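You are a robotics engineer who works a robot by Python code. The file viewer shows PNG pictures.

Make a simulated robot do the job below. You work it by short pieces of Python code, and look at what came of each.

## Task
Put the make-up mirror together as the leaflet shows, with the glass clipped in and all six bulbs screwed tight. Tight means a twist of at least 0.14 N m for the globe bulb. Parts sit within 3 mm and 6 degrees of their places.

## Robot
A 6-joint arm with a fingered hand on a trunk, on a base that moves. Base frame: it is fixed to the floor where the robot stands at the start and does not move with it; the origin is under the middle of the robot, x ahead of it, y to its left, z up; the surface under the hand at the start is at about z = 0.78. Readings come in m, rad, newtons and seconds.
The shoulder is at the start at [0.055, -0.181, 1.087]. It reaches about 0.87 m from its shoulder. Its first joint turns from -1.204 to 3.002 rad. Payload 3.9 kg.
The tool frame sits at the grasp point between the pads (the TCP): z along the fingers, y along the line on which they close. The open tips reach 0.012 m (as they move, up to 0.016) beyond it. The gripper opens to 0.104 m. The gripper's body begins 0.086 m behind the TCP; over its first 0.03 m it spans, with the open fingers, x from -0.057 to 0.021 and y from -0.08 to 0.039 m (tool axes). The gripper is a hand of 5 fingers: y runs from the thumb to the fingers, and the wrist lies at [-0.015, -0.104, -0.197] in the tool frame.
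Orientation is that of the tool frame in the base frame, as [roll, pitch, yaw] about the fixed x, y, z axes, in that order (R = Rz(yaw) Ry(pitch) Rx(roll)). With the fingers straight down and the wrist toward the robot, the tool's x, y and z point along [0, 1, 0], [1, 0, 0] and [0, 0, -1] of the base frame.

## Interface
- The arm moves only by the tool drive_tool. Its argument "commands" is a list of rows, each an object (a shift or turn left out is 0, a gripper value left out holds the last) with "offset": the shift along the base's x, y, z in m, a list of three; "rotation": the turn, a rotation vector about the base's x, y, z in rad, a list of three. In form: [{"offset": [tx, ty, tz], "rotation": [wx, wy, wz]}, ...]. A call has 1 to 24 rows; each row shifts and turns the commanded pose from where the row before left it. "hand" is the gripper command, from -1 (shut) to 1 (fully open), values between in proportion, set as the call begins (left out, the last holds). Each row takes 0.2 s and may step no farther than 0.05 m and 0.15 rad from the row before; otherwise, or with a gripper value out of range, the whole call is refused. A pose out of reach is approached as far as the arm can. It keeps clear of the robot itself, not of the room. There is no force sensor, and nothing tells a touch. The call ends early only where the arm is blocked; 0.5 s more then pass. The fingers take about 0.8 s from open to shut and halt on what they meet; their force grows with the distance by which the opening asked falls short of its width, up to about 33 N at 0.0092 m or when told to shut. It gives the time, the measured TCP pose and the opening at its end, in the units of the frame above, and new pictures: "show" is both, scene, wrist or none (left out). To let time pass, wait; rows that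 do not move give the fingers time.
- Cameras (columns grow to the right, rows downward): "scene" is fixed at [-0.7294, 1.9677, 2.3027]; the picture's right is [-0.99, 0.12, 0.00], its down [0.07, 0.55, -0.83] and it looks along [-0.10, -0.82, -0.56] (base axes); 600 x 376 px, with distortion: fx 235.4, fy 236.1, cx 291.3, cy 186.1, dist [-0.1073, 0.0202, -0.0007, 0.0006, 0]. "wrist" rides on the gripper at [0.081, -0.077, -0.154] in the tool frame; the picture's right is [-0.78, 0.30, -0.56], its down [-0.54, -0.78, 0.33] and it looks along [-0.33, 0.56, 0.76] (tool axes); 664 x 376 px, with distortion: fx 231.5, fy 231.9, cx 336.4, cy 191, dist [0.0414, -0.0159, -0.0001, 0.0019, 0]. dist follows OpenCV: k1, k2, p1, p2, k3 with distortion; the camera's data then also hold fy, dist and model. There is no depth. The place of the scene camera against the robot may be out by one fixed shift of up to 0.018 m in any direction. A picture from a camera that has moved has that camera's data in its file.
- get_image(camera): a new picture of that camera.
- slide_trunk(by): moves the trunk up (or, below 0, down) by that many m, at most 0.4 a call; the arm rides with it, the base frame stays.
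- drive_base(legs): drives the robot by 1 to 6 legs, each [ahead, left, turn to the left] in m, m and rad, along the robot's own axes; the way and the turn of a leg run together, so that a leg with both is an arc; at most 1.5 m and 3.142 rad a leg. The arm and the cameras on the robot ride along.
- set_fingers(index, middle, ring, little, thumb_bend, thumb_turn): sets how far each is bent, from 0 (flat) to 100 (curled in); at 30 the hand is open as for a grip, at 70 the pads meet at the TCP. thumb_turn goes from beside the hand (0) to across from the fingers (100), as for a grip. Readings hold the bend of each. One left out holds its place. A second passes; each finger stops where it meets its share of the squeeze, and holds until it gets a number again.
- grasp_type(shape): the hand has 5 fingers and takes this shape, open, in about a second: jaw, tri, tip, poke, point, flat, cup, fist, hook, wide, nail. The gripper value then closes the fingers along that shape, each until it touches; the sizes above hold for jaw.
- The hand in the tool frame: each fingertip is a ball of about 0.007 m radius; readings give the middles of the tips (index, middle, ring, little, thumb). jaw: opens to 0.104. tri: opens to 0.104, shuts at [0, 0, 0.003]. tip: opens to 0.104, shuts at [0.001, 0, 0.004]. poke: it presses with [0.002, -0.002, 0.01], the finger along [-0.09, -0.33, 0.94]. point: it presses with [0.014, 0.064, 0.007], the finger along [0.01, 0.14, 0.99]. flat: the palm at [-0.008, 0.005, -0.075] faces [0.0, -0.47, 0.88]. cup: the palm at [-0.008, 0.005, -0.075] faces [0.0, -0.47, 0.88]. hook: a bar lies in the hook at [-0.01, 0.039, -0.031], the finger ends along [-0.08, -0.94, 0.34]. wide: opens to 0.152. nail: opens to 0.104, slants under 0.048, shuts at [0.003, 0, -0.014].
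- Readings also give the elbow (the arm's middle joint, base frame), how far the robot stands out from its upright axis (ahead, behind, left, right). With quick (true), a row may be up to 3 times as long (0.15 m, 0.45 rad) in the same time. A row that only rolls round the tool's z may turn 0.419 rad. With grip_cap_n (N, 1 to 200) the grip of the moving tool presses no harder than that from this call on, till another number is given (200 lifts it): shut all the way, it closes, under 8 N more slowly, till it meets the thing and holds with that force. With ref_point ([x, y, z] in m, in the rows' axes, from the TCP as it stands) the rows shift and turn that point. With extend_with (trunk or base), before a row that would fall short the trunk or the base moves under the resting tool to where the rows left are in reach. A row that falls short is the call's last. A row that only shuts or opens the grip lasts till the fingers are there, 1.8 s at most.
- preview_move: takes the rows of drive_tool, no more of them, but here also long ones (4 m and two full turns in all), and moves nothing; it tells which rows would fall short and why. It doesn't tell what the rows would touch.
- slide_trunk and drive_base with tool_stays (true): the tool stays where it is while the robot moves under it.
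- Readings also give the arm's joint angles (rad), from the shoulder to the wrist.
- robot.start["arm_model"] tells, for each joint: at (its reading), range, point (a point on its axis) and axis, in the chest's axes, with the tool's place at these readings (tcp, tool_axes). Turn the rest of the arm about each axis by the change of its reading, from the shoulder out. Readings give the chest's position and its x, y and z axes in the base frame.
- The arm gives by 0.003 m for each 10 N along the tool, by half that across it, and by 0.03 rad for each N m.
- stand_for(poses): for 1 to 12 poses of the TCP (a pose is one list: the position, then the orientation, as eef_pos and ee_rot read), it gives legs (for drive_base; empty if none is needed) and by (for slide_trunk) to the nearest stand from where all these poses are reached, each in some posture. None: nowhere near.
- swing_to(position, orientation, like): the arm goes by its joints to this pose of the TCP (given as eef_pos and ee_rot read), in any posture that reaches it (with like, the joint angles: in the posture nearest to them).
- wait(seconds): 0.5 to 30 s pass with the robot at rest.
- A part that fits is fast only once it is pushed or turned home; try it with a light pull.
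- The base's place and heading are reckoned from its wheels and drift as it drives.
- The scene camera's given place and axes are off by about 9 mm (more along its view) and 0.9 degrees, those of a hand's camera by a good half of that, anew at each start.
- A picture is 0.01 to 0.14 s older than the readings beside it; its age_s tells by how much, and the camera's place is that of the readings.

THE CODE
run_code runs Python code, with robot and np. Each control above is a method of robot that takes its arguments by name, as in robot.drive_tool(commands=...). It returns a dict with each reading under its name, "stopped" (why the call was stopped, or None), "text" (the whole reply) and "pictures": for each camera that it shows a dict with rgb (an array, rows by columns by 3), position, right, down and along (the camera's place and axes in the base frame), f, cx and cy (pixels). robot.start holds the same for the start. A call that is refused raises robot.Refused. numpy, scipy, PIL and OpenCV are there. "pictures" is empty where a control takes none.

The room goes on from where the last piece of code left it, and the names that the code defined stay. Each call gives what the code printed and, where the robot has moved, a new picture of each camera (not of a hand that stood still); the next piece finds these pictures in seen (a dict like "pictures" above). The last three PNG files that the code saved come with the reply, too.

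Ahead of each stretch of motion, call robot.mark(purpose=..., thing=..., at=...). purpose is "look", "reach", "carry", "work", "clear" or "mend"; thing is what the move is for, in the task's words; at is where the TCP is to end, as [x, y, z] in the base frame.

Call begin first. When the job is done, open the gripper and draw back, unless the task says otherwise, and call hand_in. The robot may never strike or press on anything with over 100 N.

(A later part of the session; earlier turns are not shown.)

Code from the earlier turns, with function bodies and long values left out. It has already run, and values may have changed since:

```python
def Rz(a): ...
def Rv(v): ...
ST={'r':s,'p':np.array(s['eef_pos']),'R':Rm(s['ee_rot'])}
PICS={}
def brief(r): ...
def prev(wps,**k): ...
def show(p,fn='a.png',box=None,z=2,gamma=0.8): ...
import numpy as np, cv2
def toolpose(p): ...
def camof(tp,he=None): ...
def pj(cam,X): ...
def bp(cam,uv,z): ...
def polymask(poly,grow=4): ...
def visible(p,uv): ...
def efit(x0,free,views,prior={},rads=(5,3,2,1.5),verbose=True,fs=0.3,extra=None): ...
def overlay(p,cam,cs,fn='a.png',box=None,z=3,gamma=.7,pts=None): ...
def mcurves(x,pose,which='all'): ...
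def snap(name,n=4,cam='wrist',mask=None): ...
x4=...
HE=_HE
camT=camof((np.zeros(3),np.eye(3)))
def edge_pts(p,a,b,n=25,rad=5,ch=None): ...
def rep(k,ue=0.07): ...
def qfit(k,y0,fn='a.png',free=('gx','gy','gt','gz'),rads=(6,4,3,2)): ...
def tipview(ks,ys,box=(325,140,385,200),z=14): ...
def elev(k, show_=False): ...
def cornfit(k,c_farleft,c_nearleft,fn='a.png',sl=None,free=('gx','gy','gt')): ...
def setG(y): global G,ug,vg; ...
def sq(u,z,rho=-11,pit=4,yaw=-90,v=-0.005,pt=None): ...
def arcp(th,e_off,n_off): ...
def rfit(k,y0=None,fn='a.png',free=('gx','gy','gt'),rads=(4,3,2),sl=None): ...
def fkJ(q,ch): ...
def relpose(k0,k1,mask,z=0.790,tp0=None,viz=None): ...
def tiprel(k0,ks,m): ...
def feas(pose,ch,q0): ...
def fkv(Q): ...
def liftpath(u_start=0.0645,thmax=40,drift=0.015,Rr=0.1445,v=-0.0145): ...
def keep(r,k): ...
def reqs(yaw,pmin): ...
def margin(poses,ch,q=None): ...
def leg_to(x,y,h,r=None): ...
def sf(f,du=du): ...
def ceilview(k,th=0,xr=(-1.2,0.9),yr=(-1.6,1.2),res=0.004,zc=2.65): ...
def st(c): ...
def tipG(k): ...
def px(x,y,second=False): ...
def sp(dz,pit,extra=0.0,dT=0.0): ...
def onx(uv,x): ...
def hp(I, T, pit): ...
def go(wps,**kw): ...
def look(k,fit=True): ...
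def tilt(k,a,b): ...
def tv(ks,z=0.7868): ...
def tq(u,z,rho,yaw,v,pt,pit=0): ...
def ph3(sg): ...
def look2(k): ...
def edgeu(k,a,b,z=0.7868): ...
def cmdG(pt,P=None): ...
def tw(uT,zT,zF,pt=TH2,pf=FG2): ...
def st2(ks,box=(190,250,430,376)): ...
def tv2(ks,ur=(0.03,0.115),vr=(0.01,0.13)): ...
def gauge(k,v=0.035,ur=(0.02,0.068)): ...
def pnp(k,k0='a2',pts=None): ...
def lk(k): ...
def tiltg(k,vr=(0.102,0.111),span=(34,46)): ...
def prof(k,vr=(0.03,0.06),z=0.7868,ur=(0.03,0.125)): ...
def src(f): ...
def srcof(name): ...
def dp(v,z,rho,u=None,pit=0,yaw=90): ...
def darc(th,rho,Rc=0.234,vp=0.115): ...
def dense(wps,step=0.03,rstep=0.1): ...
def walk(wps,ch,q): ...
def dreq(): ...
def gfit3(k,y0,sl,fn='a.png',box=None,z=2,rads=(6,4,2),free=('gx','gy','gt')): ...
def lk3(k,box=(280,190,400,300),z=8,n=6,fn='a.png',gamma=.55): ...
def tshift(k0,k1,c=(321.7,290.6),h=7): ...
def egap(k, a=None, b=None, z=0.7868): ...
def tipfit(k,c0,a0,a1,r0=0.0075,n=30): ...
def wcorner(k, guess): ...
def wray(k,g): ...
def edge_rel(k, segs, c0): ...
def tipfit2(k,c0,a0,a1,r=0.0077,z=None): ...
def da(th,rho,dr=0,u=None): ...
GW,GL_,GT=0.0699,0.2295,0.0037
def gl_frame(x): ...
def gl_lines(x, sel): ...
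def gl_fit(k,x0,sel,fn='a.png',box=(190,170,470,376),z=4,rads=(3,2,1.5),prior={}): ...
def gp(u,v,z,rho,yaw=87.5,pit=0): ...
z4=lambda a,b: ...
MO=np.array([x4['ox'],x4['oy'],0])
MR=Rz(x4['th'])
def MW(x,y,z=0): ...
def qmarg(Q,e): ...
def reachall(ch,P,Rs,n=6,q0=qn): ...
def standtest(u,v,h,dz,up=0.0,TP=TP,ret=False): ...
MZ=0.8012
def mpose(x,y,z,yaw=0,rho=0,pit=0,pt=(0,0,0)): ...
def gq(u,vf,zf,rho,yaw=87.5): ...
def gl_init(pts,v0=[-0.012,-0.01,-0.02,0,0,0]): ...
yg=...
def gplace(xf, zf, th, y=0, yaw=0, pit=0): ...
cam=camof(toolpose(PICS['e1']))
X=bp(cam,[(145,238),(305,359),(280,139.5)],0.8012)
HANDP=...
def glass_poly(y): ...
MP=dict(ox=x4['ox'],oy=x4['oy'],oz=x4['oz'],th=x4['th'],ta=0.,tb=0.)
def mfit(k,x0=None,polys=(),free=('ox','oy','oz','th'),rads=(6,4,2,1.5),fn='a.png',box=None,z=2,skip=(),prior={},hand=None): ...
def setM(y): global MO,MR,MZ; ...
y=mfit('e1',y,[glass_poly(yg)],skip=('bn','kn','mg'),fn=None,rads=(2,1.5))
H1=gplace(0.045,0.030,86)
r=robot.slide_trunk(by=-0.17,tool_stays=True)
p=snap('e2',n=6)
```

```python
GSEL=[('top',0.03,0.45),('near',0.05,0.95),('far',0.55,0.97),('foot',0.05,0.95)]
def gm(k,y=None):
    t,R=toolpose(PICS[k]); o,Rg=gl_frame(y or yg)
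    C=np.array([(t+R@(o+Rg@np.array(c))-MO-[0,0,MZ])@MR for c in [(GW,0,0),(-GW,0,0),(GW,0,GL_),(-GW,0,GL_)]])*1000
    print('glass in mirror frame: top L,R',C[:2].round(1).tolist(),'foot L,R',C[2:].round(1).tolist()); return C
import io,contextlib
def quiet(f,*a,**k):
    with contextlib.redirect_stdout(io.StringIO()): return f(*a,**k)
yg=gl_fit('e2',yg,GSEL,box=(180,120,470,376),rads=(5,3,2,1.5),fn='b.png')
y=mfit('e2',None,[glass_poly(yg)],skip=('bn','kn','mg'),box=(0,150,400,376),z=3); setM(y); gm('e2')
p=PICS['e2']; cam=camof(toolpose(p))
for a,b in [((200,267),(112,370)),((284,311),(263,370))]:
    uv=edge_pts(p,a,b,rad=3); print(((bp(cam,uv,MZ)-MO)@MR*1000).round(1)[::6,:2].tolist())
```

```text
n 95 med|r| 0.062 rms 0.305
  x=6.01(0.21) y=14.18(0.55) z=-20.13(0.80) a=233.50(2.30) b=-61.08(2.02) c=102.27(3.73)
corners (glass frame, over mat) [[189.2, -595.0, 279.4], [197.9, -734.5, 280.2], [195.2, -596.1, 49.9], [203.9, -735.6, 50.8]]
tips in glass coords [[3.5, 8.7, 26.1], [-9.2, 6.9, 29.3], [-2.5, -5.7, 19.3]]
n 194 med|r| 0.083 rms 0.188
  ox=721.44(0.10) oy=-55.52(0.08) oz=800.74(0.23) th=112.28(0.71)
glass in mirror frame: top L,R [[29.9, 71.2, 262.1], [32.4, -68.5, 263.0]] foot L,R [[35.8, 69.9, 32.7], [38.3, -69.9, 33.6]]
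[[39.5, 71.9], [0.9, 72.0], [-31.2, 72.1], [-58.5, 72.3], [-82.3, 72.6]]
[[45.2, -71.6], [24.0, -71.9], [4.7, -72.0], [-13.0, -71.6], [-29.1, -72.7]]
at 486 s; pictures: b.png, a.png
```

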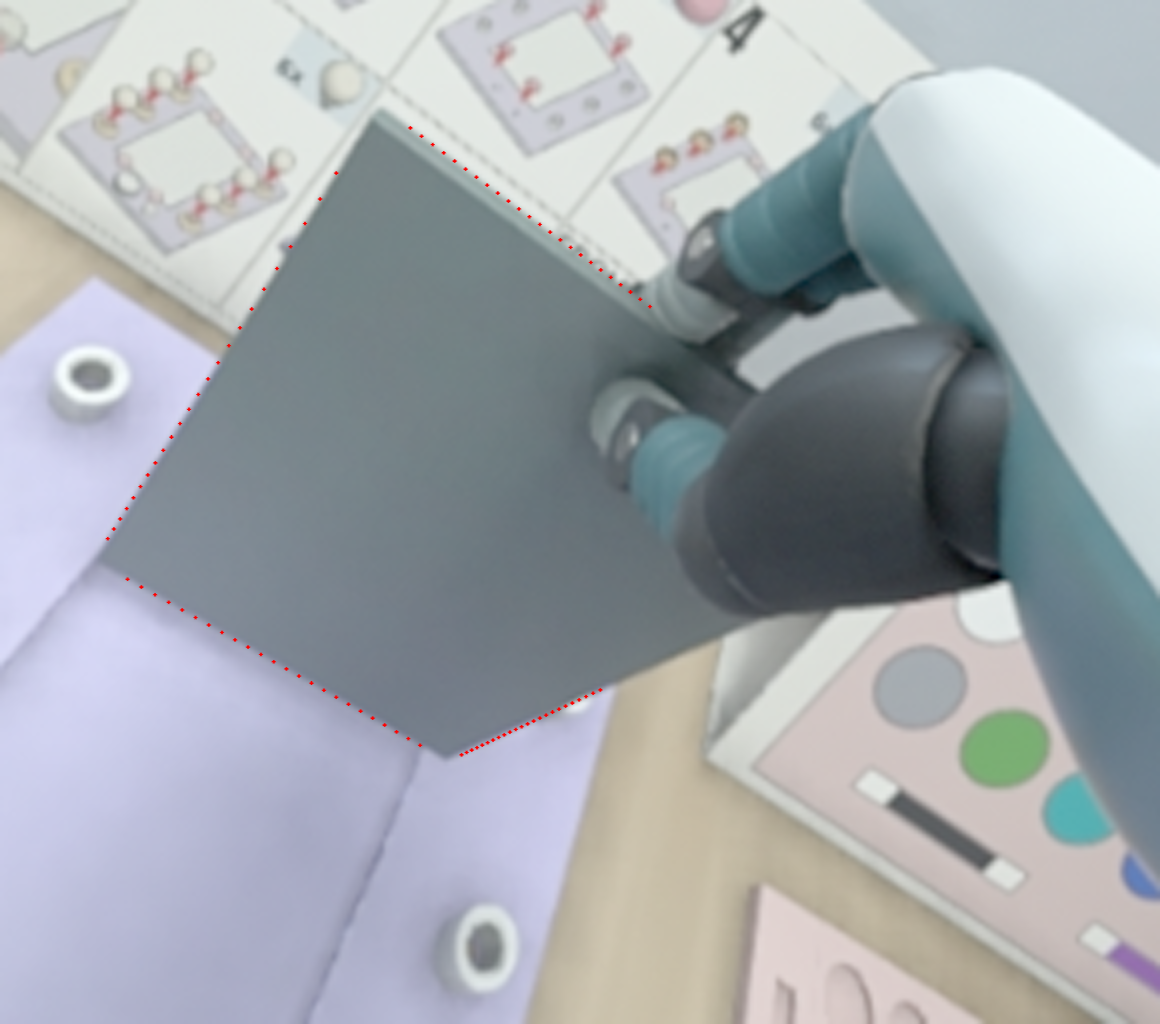

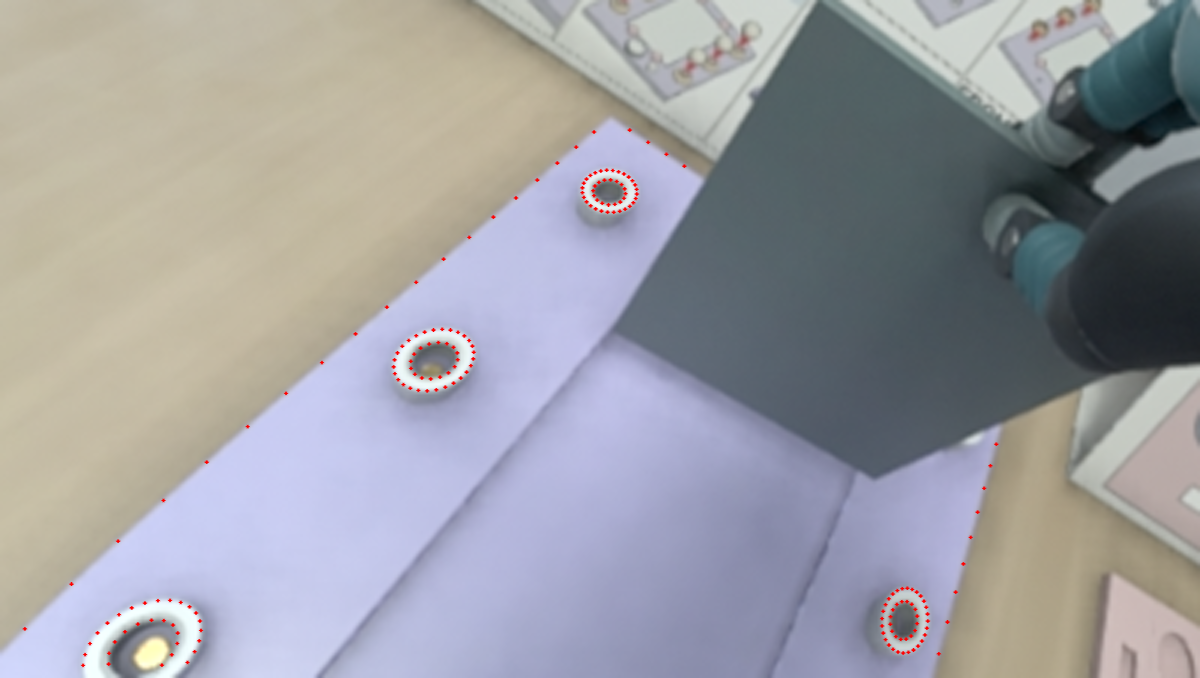

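```python
GSEL=[('topf',0.03,0.45),('near',0.05,0.95),('far',0.55,0.97),('foot',0.05,0.95)]
yg=quiet(gl_fit,'e2',yg,GSEL,rads=(5,3,2,1.5),fn=None); print({k:round(v,4) for k,v in yg.items()}); gm('e2')
t,R=toolpose(PICS['e2']); OFF=t-ST['p']; RE=R@ST['R'].T; print(OFF)
def gplace(xf,zf,th,y=0,yaw=0,pit=0):
    o,Rg=gl_frame(yg); Pf,Rw=mpose(xf,y,zf,yaw,90-th,pit); Pf=Pf+OFF; R=Rw@Rg.T
    return Pf-R@(o+Rg@[0,0,GL_])-OFF,RE.T@R
W1=gplace(0.085,0.008,78); W2=gplace(0.098,-0.003,72)
go([W1+(0.012,0.04),W2+(0.005,0.03)])
snap('e3',n=6)
yg=quiet(gl_fit,'e3',yg,GSEL,box=(160,120,470,376),rads=(4,3,2,1.5),fn='b.png'); print({k:round(v,4) for k,v in yg.items()})
y=mfit('e3',None,[glass_poly(yg)],skip=('bn','kn','mg'),fn=None); setM(y); gm('e3'); show(PICS['e3'],'a.png',box=(130,200,350,376),z=6)
```

```text
numpy/_core/fromnumeric.py:3860: RuntimeWarning: Mean of empty slice.
  return _methods._mean(a, axis=axis, dtype=dtype,
numpy/_core/_methods.py:144: RuntimeWarning: invalid value encountered in scalar divide
  ret = ret.dtype.type(ret / rcount)
{'x': np.float64(0.006), 'y': np.float64(0.0142), 'z': np.float64(-0.0201), 'a': np.float64(0.2335), 'b': np.float64(-0.0611), 'c': np.float64(0.1023)}
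glass in mirror frame: top L,R [[29.9, 71.2, 262.1], [32.4, -68.5, 263.0]] foot L,R [[35.8, 69.9, 32.7], [38.3, -69.9, 33.6]]
[-0.0019  0.0027  0.0007]
t 487.9 pos [0.7474, -0.0607, 0.9962] rot [2.585, -0.004, 1.801] gap 0.0012 q [0.667, 0.384, 0.0, 1.89, 0.367, -1.216, 0.098] stopped None
  err mm [-2.6  0.4  5.6] rad [ 0.002 -0.005 -0.005]
e3 7 tcp [ 0.7485 -0.0594  0.996 ] err mm [-1.5267  1.766   5.4241] rot err [ 0.0083 -0.0037 -0.0015]
{'x': np.float64(0.0056), 'y': np.float64(0.0091), 'z': np.float64(-0.0246), 'a': np.float64(0.24), 'b': np.float64(-0.0411), 'c': np.float64(0.0534)}
n 158 med|r| 0.097 rms 0.155
  ox=724.27(0.16) oy=-54.47(0.10) oz=801.79(0.24) th=113.10(1.00)
glass in mirror frame: top L,R [[13.8, 66.8, 219.7], [21.5, -72.7, 220.3]] foot L,R [[85.3, 69.9, 1.6], [93.0, -69.7, 2.2]]
at 488 s; pictures: scene, wrist, b.png, a.png
```

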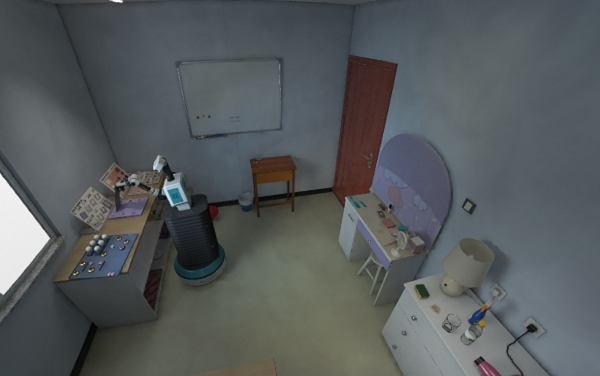

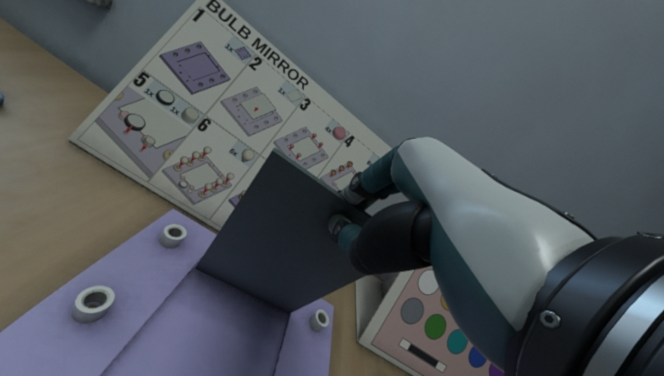

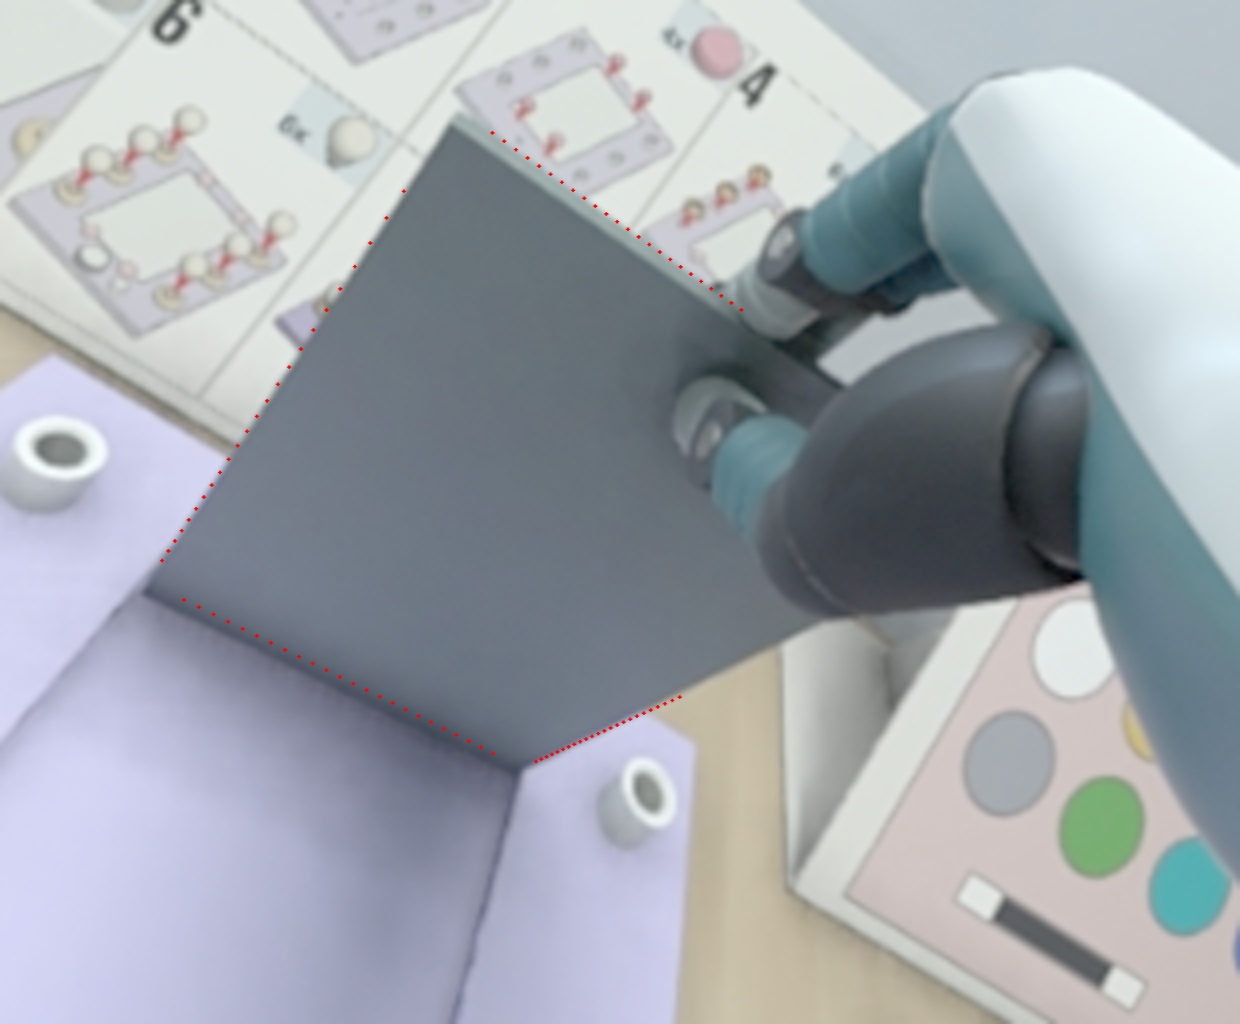

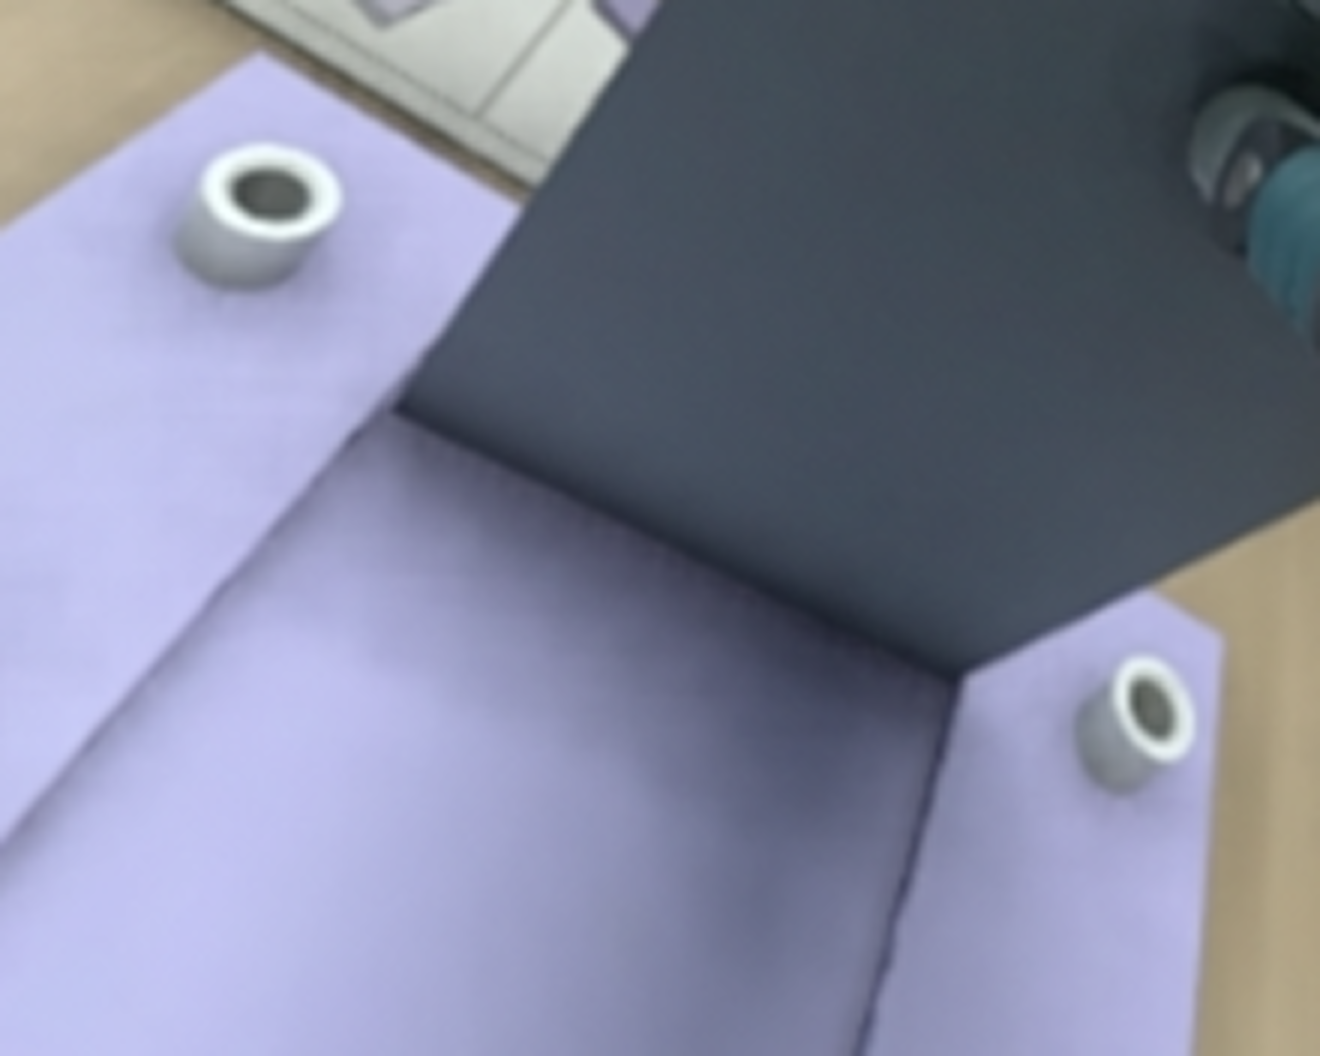

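```python
OFF=np.array([-0.0012,0.0018,0.0005]); RE=Rv(np.array([0.008,0.002,-0.003]))
yg=dict(yg,c=0.075,a=0.235)
W3=gplace(0.096,0.002,70); W4=gplace(0.1125,0.0008,62)
go([W3+(0.005,0.03),W4+(0.007,0.03)])
snap('e4',n=6)
yg=quiet(gl_fit,'e4',yg,GSEL,box=(160,120,470,376),rads=(5,3,2,1.5),fn='b.png'); print({k:round(v,4) for k,v in yg.items()})
y=mfit('e4',None,[glass_poly(yg)],skip=('bn','kn','mg'),fn=None); setM(y); gm('e4'); show(PICS['e4'],'a.png',box=(130,200,350,376),z=6)
```

```text
t 489.6 pos [0.7355, -0.06, 0.9909] rot [2.405, 0.018, 1.775] gap 0.0015 q [0.51, 0.38, 0.0, 1.969, 0.264, -0.963, 0.147] stopped None
  err mm [-5.1 -0.4 10.6] rad [ 0.002 -0.013  0.003]
e4 7 tcp [ 0.7363 -0.0586  0.9911] err mm [-4.2564  0.9494 10.7507] rot err [ 0.0053 -0.0096  0.0039]
{'x': np.float64(0.0036), 'y': np.float64(0.0184), 'z': np.float64(-0.0103), 'a': np.float64(0.3013), 'b': np.float64(-0.0249), 'c': np.float64(0.065)}
n 157 med|r| 0.091 rms 0.161
  ox=722.90(0.17) oy=-55.41(0.10) oz=801.89(0.21) th=112.56(0.88)
glass in mirror frame: top L,R [[17.6, 69.7, 209.2], [21.0, -70.1, 209.0]] foot L,R [[113.9, 72.3, 0.9], [117.3, -67.5, 0.7]]
at 490 s; pictures: scene, wrist, b.png, a.png
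```

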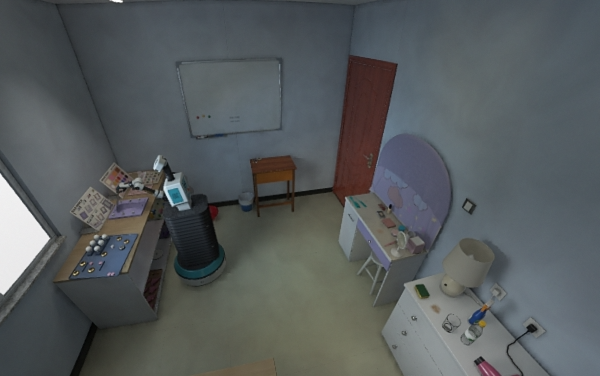

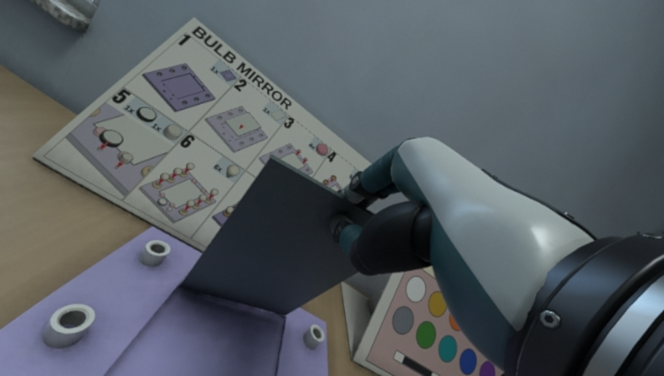

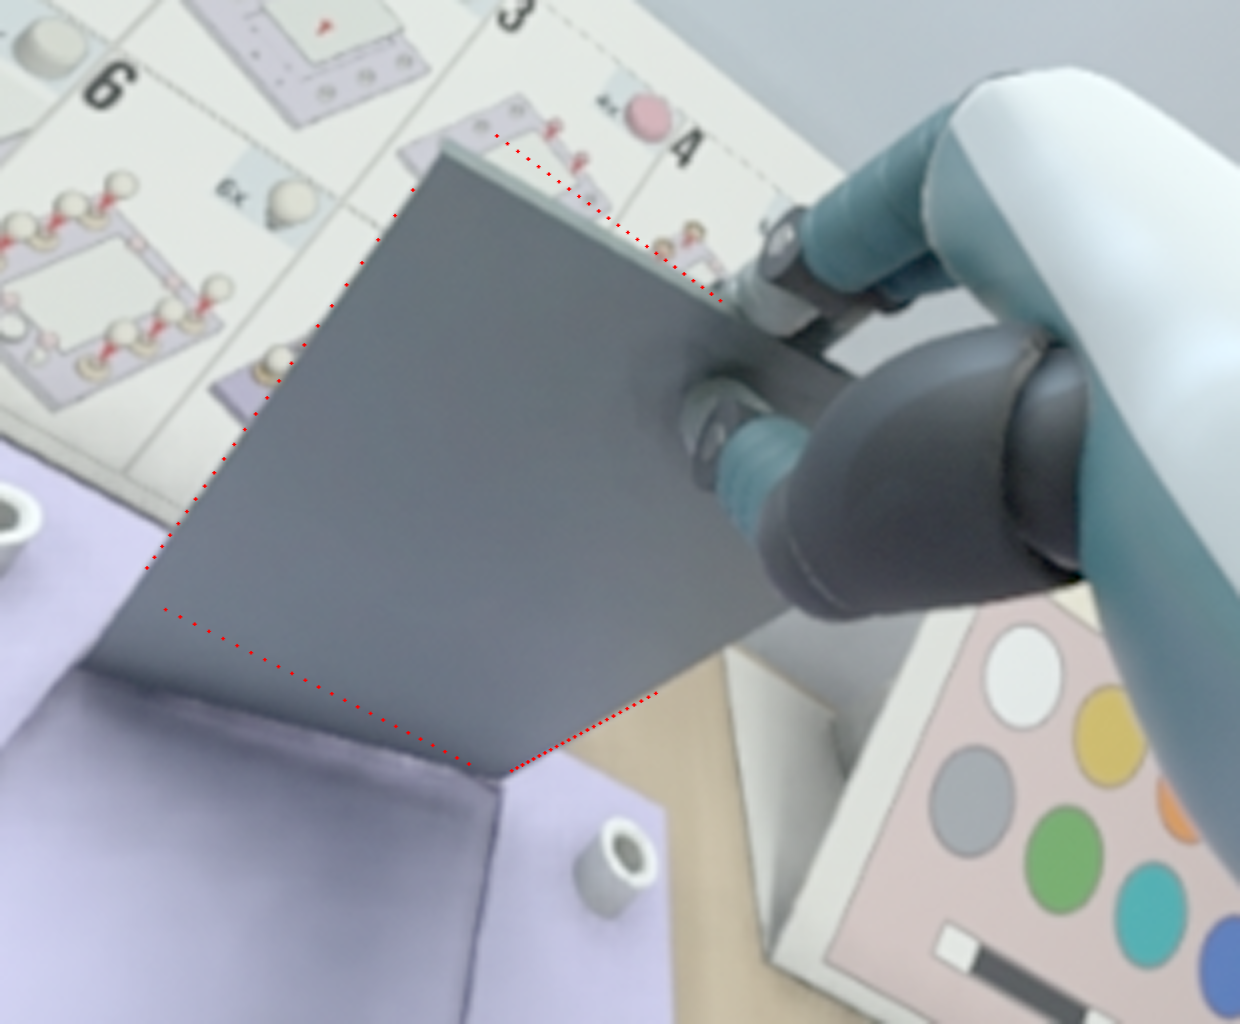

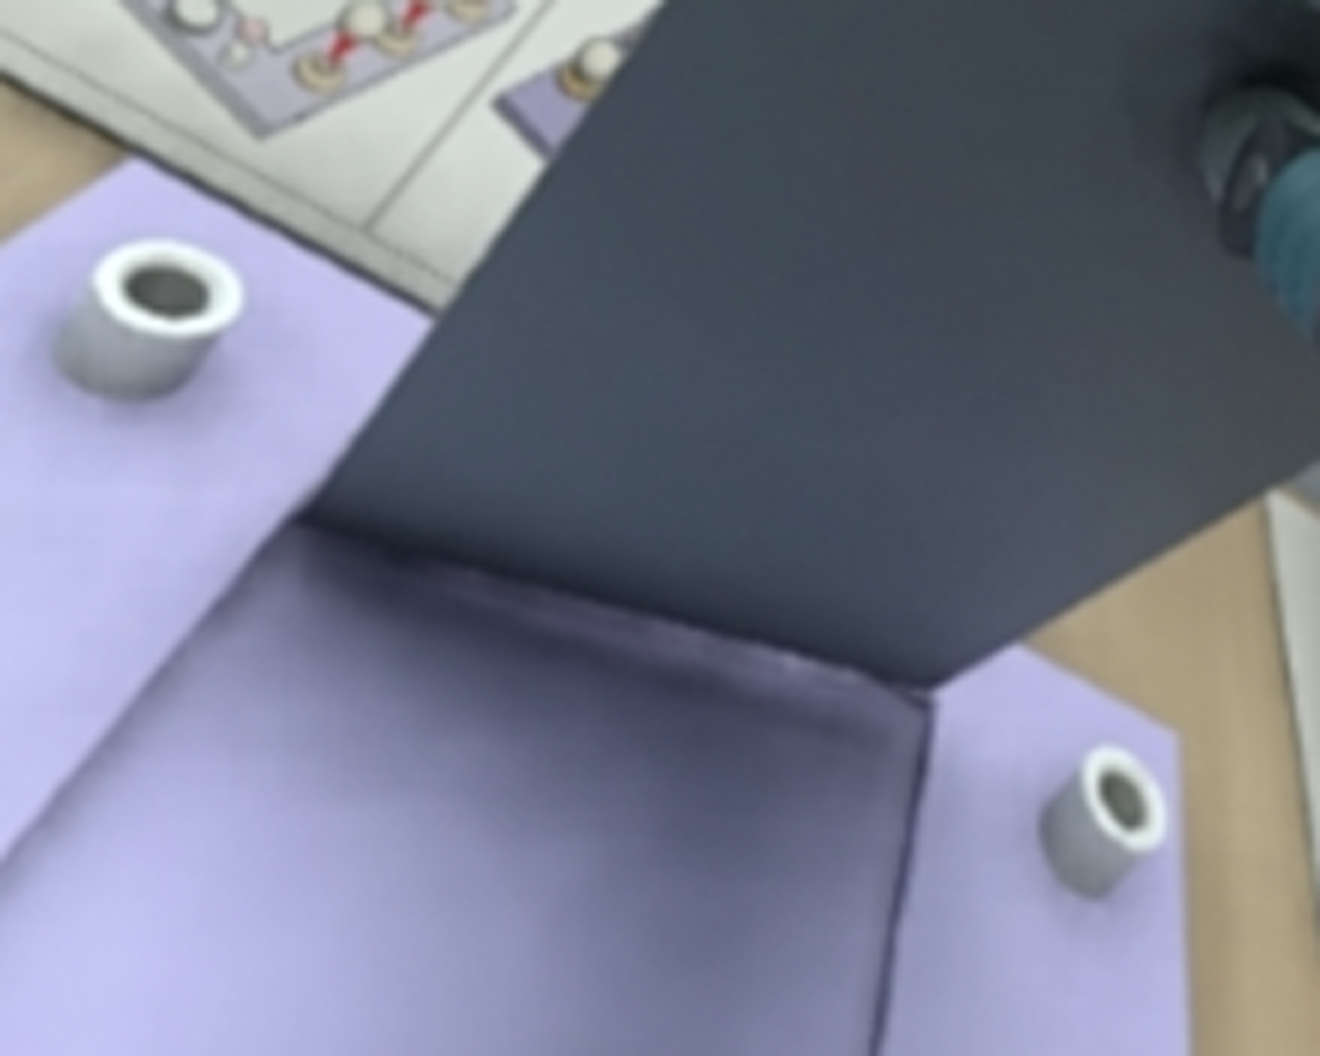

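```python
z5=lambda a,b:(160+a/4-0.5,120+b/4-0.5)
x0=gl_init([((GW,0,0),z5(440,152)),((GW,0,GL_),z5(80,665)),((-GW,0,GL_),z5(500,778))],[0,0.01,-0.02,0.3,0,0.0])
yg=gl_fit('e4',x0,[('top',0.03,0.45),('topf',0.03,0.3),('near',0.05,0.95),('far',0.55,0.97),('foot',0.05,0.95)],box=(160,120,470,376),rads=(2,1.5),fn='b.png')
y=mfit('e4',None,[glass_poly(yg)],skip=('bn','kn','mg'),fn='a.png',box=(0,180,400,376),z=3); setM(y); gm('e4'); print(ST['r']['fingertips'])
```

```text
[ 0.0043  0.0167 -0.0155  0.3479  0.0044 -0.1119] [-0.  0. -0. -0.  0.  0.  0.  0. -0.]
n 11 med|r| 0.082 rms 0.406
  x=9.34(20765.22) y=14.84(152979.97) z=-226.46(9148.37) a=370.18(720342.32) b=7.76(136730.41) c=-117.59(15736.43)
corners (glass frame, over mat) [[19.5, -611.4, 380.7], [52.7, -746.8, 390.2], [101.4, -606.3, 166.4], [134.6, -741.8, 175.9]]
tips in glass coords [[-9.0, 85.9, 217.4], [-21.7, 82.1, 219.8], [-13.2, 69.9, 212.6]]
n 143 med|r| 0.1 rms 0.169
  ox=722.92(0.19) oy=-55.39(0.11) oz=801.83(0.24) th=112.43(1.12)
glass in mirror frame: top L,R [[-141.9, 62.5, 362.4], [-114.7, -74.3, 371.9]] foot L,R [[-59.9, 63.9, 148.0], [-32.7, -72.9, 157.6]]
[[0.0073, 0.0168, 0.0074], [-0.0057, 0.0138, 0.0087], [-0.0248, -0.0044, -0.0661], [-0.0369, -0.0052, -0.0707], [0.0014, 0.0042, -0.0027]]
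at 490 s; pictures: b.png, a.png
```

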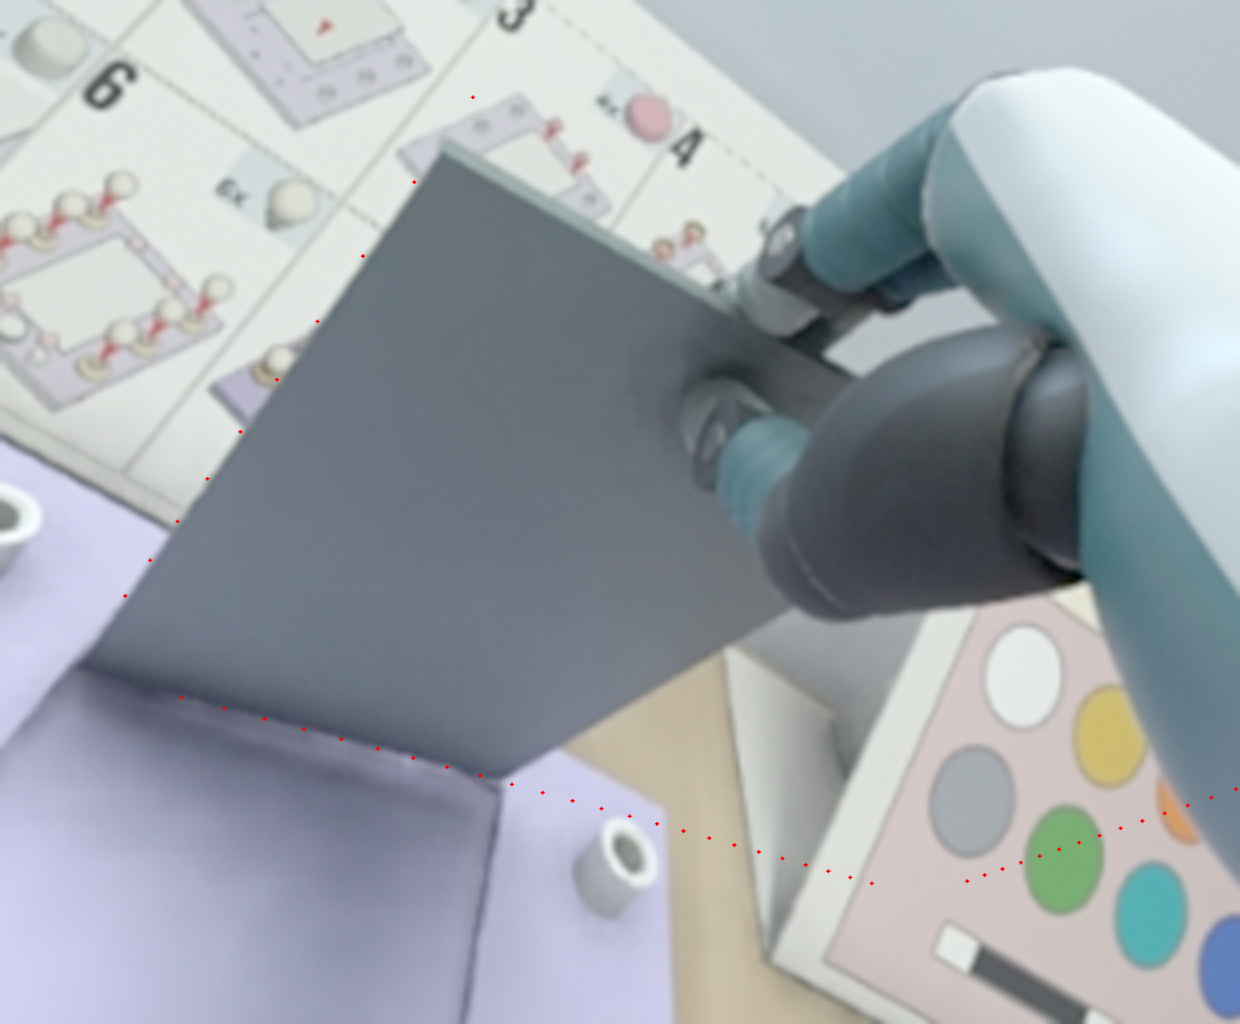

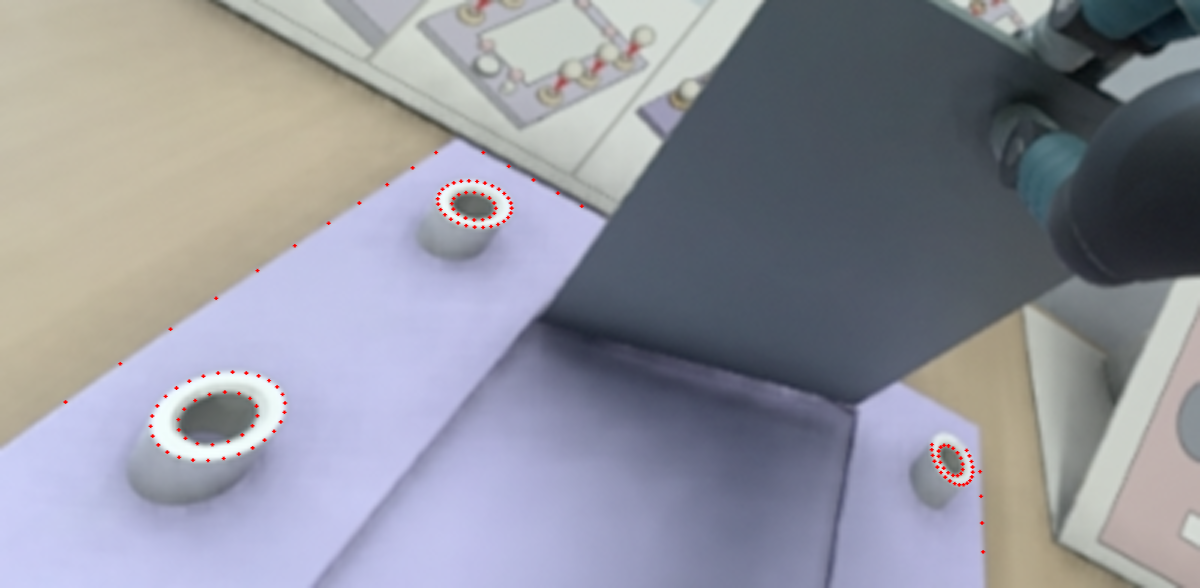

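```python
_glf=gl_fit
def gl_fit(k,*a,**kw):
    PICS[k].pop('mask',None); return _glf(k,*a,**kw)
for k,xx in (('e2',dict(x=0.006,y=0.011,z=-0.02,a=0.22,b=-0.06,c=0.1)),('e3',dict(x=0.0056,y=0.011,z=-0.02,a=0.25,b=-0.04,c=0.05)),('e4',x0)):
    yy=quiet(gl_fit,k,xx,[('topf',0.03,0.4),('near',0.05,0.95),('far',0.55,0.97),('foot',0.05,0.95)],box=(160,120,470,376),rads=(4,2,1.5),fn='b.png'); print(k,{a:round(float(v),4) for a,v in yy.items()})
    setM(quiet(mfit,k,None,[glass_poly(yy)],skip=('bn','kn','mg'),fn=None)); gm(k,yy); print(PICS[k]['r']['fingertips'][4])
yg=yy
```

```text
e2 {'x': 0.006, 'y': 0.0123, 'z': -0.0187, 'a': 0.2239, 'b': -0.0612, 'c': 0.1016}
glass in mirror frame: top L,R [[28.4, 71.1, 260.3], [30.9, -68.7, 261.1]] foot L,R [[36.5, 69.9, 30.9], [39.0, -69.9, 31.7]]
[0.0032, 0.0039, -0.0029]
e3 {'x': 0.0053, 'y': 0.0115, 'z': -0.017, 'a': 0.2662, 'b': -0.0411, 'c': 0.0535}
glass in mirror frame: top L,R [[19.8, 67.3, 214.5], [27.4, -72.3, 215.2]] foot L,R [[85.5, 69.9, -5.4], [93.2, -69.7, -4.7]]
[0.0029, 0.0036, -0.0027]
e4 {'x': 0.0045, 'y': 0.0138, 'z': -0.0208, 'a': 0.3408, 'b': 0.007, 'c': -0.1163}
glass in mirror frame: top L,R [[-4.7, 68.2, 208.9], [22.2, -68.7, 218.7]] foot L,R [[83.6, 70.4, -2.9], [110.4, -66.4, 6.8]]
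[0.0014, 0.0042, -0.0027]
at 490 s; pictures: b.png
```

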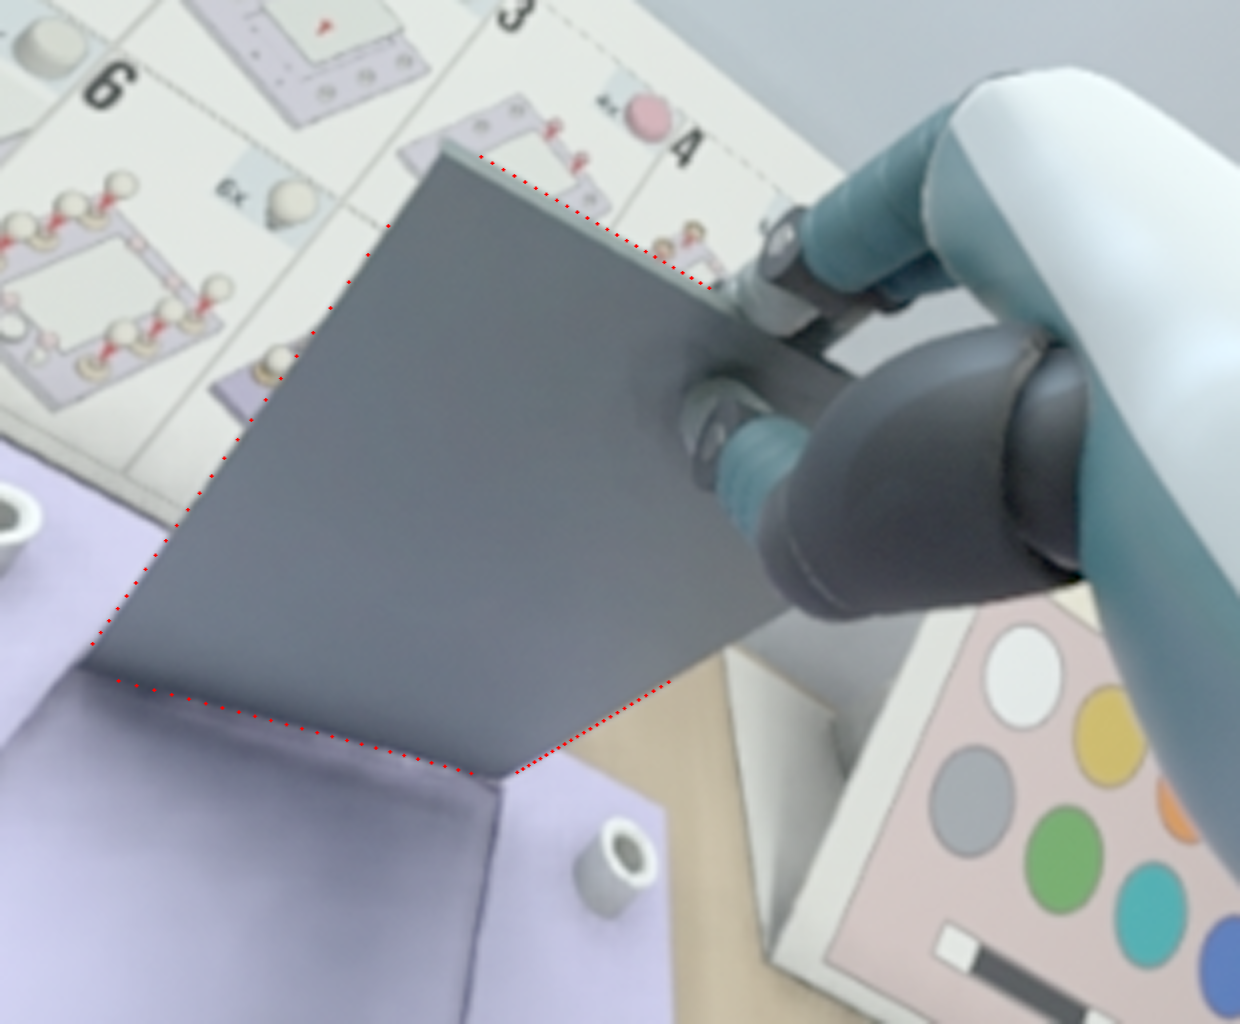

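```python
yg=dict(x=0.0055,y=0.0125,z=-0.0195,a=0.25,b=-0.04,c=0.06)
W5=gplace(0.103,0.0015,63); print((W5[0]-ST['p'])*1000)
robot.mark(purpose='mend',thing='glass',at=[float(a) for a in W5[0]])
go([W5+(0.005,0.03)])
snap('e5',n=6); show(PICS['e5'],'a.png',box=(160,120,470,376),z=4)
def gl_auto(k,y0,sel=None,**kw):
    sel=sel or [('topf',0.03,0.4),('near',0.05,0.95),('far',0.55,0.97),('foot',0.05,0.95)]
    yy=quiet(gl_fit,k,y0,sel,box=(140,120,450,376),rads=kw.get('rads',(9,6,4,2,1.5)),fn='b.png'); print(k,{a:round(float(v),4) for a,v in yy.items()})
    setM(quiet(mfit,k,None,[glass_poly(yy)],skip=('bn','kn','mg'),fn=None)); print({a:round(float(v),4) for a,v in MP.items()}); gm(k,yy); return yy
yy=gl_auto('e5',yg)
```

```text
[-13.2018  -2.5515   4.166 ]
t 490.7 pos [0.7262, -0.0624, 0.9878] rot [2.421, 0.005, 1.762] gap 0.0011 q [0.475, 0.396, 0.0, 2.018, 0.248, -0.988, 0.192] stopped None
  err mm [-1.2 -0.3  3.3] rad [0.004 0.002 0.004]
e5 7 tcp [ 0.7261 -0.06    0.9875] err mm [-1.2636  2.129   3.0239] rot err [0.0068 0.0031 0.0072]
e5 {'x': 0.0049, 'y': 0.0132, 'z': -0.0202, 'a': 0.3023, 'b': -0.017, 'c': -0.0515}
{'ox': 0.724, 'oy': -0.055, 'oz': 0.8016, 'th': 0.1147, 'ta': 0.0, 'tb': 0.0}
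glass in mirror frame: top L,R [[-10.2, 68.9, 206.8], [5.7, -69.9, 212.9]] foot L,R [[83.2, 70.4, -2.8], [99.1, -68.4, 3.2]]
at 491 s; pictures: scene, wrist, a.png, b.png
```

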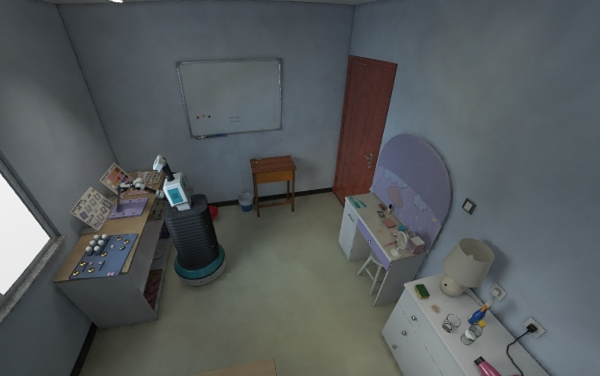

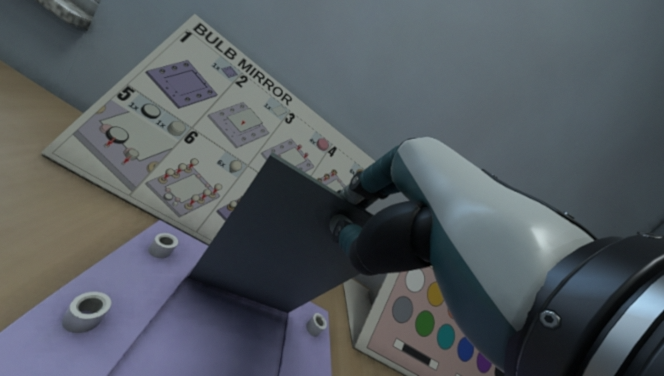

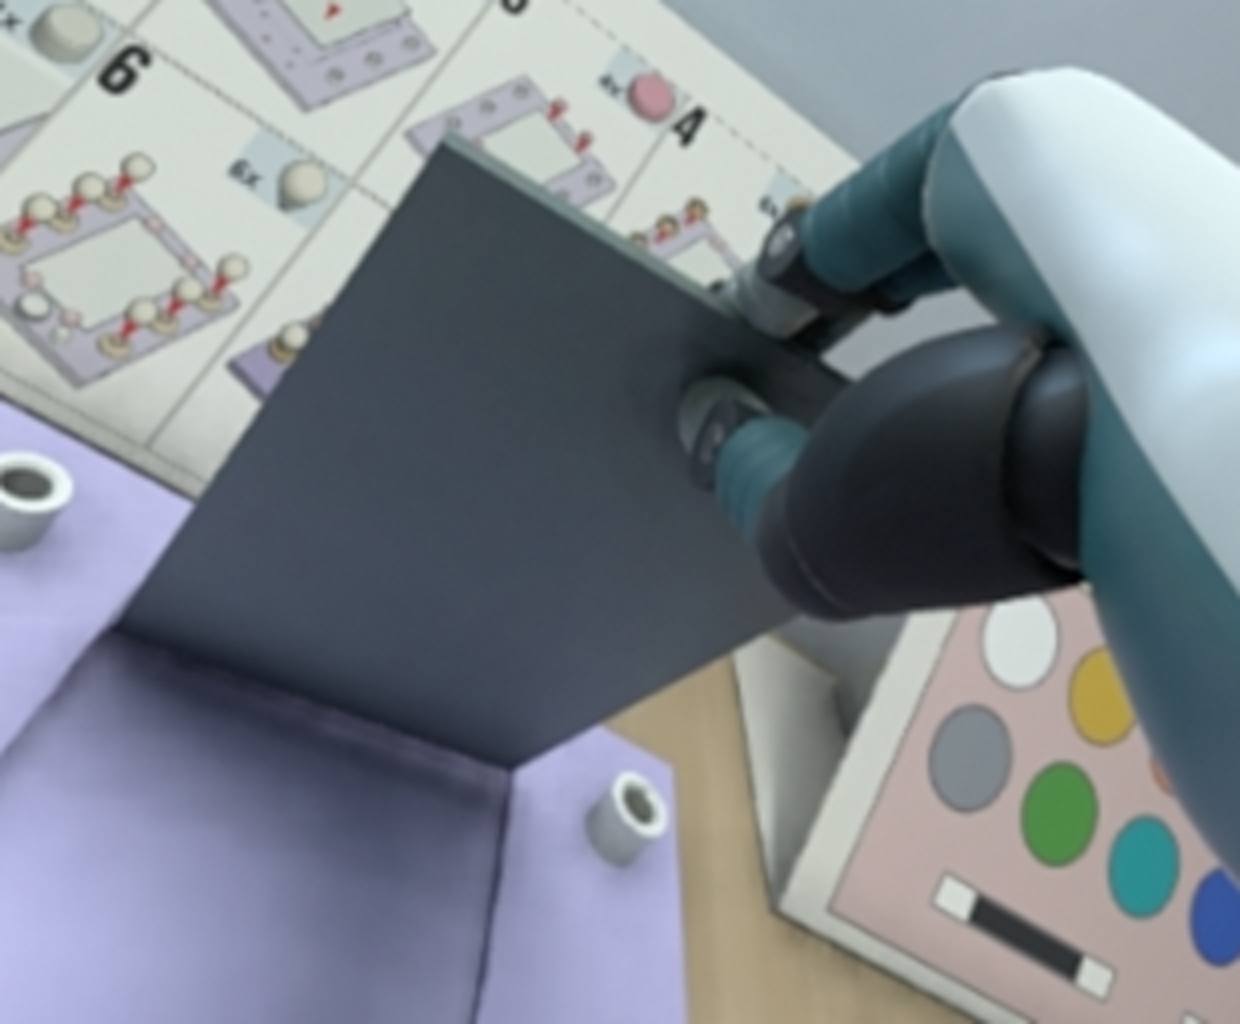

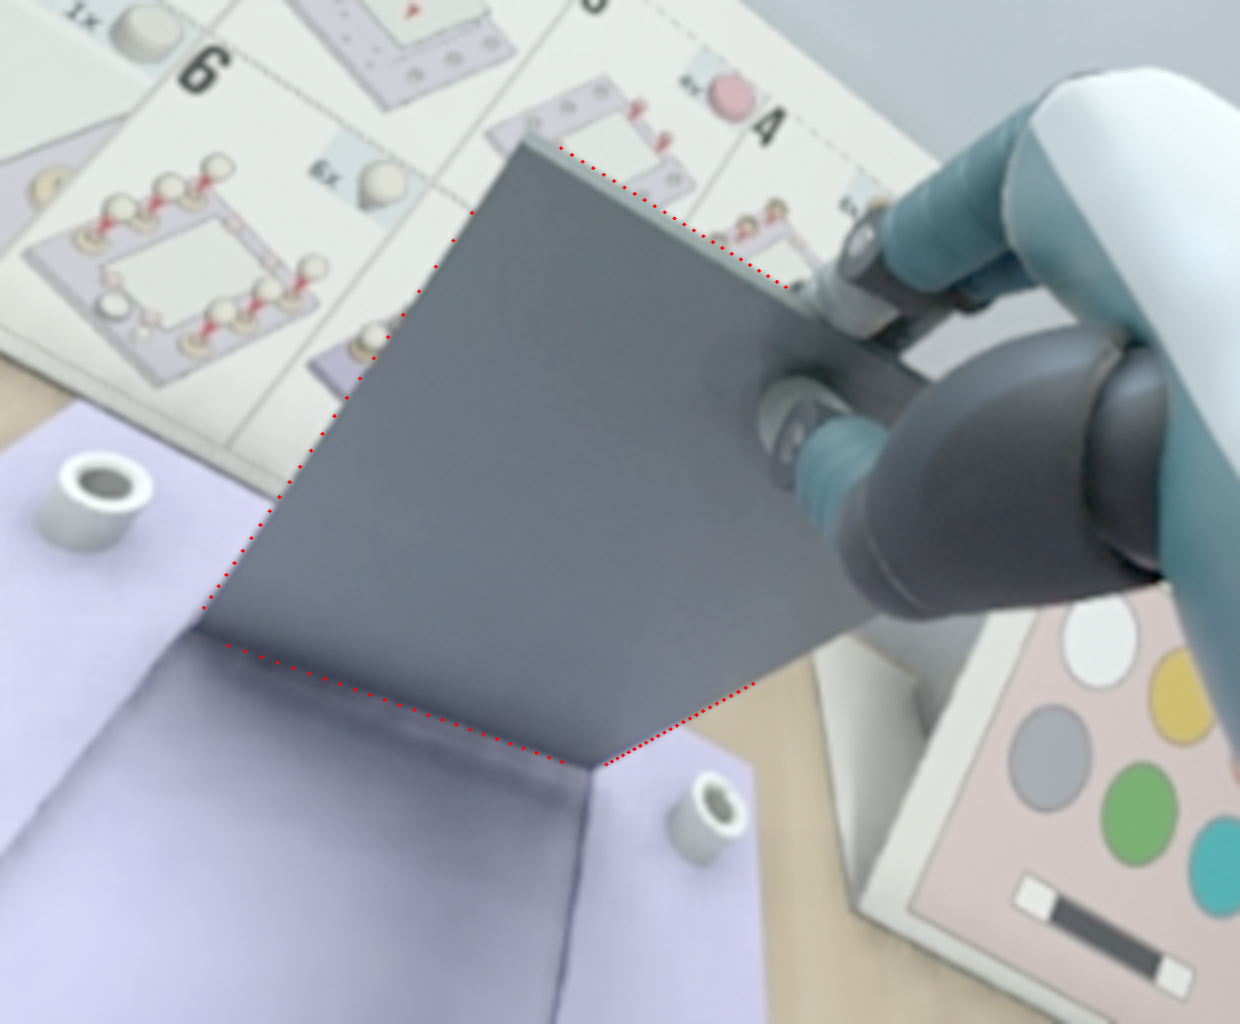

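```python
go([(ST['p']+[0,0,0.0065],ST['R'],0.004),(ST['p']+[0,0,0.0065]+0.004*MR[:,0],ST['R'],0.004)])
snap('e6',n=6); yy=gl_auto('e6',yy)
```

```text
t 491.7 pos [0.7302, -0.0622, 0.9925] rot [2.425, 0.01, 1.762] gap 0.0011 q [0.499, 0.391, 0.0, 2.007, 0.253, -1.009, 0.182] stopped None
  err mm [-1.1 -0.5  1.5] rad [-0.002  0.005  0.004]
e6 7 tcp [ 0.7306 -0.0597  0.9921] err mm [-0.7054  1.9432  1.1519] rot err [0.0022 0.0065 0.0041]
e6 {'x': 0.0053, 'y': 0.0132, 'z': -0.0197, 'a': 0.3077, 'b': -0.03, 'c': -0.0505}
{'ox': 0.7241, 'oy': -0.0557, 'oz': 0.8015, 'th': 0.1124, 'ta': 0.0, 'tb': 0.0}
glass in mirror frame: top L,R [[-4.7, 69.8, 210.1], [10.0, -69.0, 218.1]] foot L,R [[86.9, 67.4, -0.3], [101.7, -71.4, 7.7]]
at 492 s; pictures: scene, wrist, b.png
```

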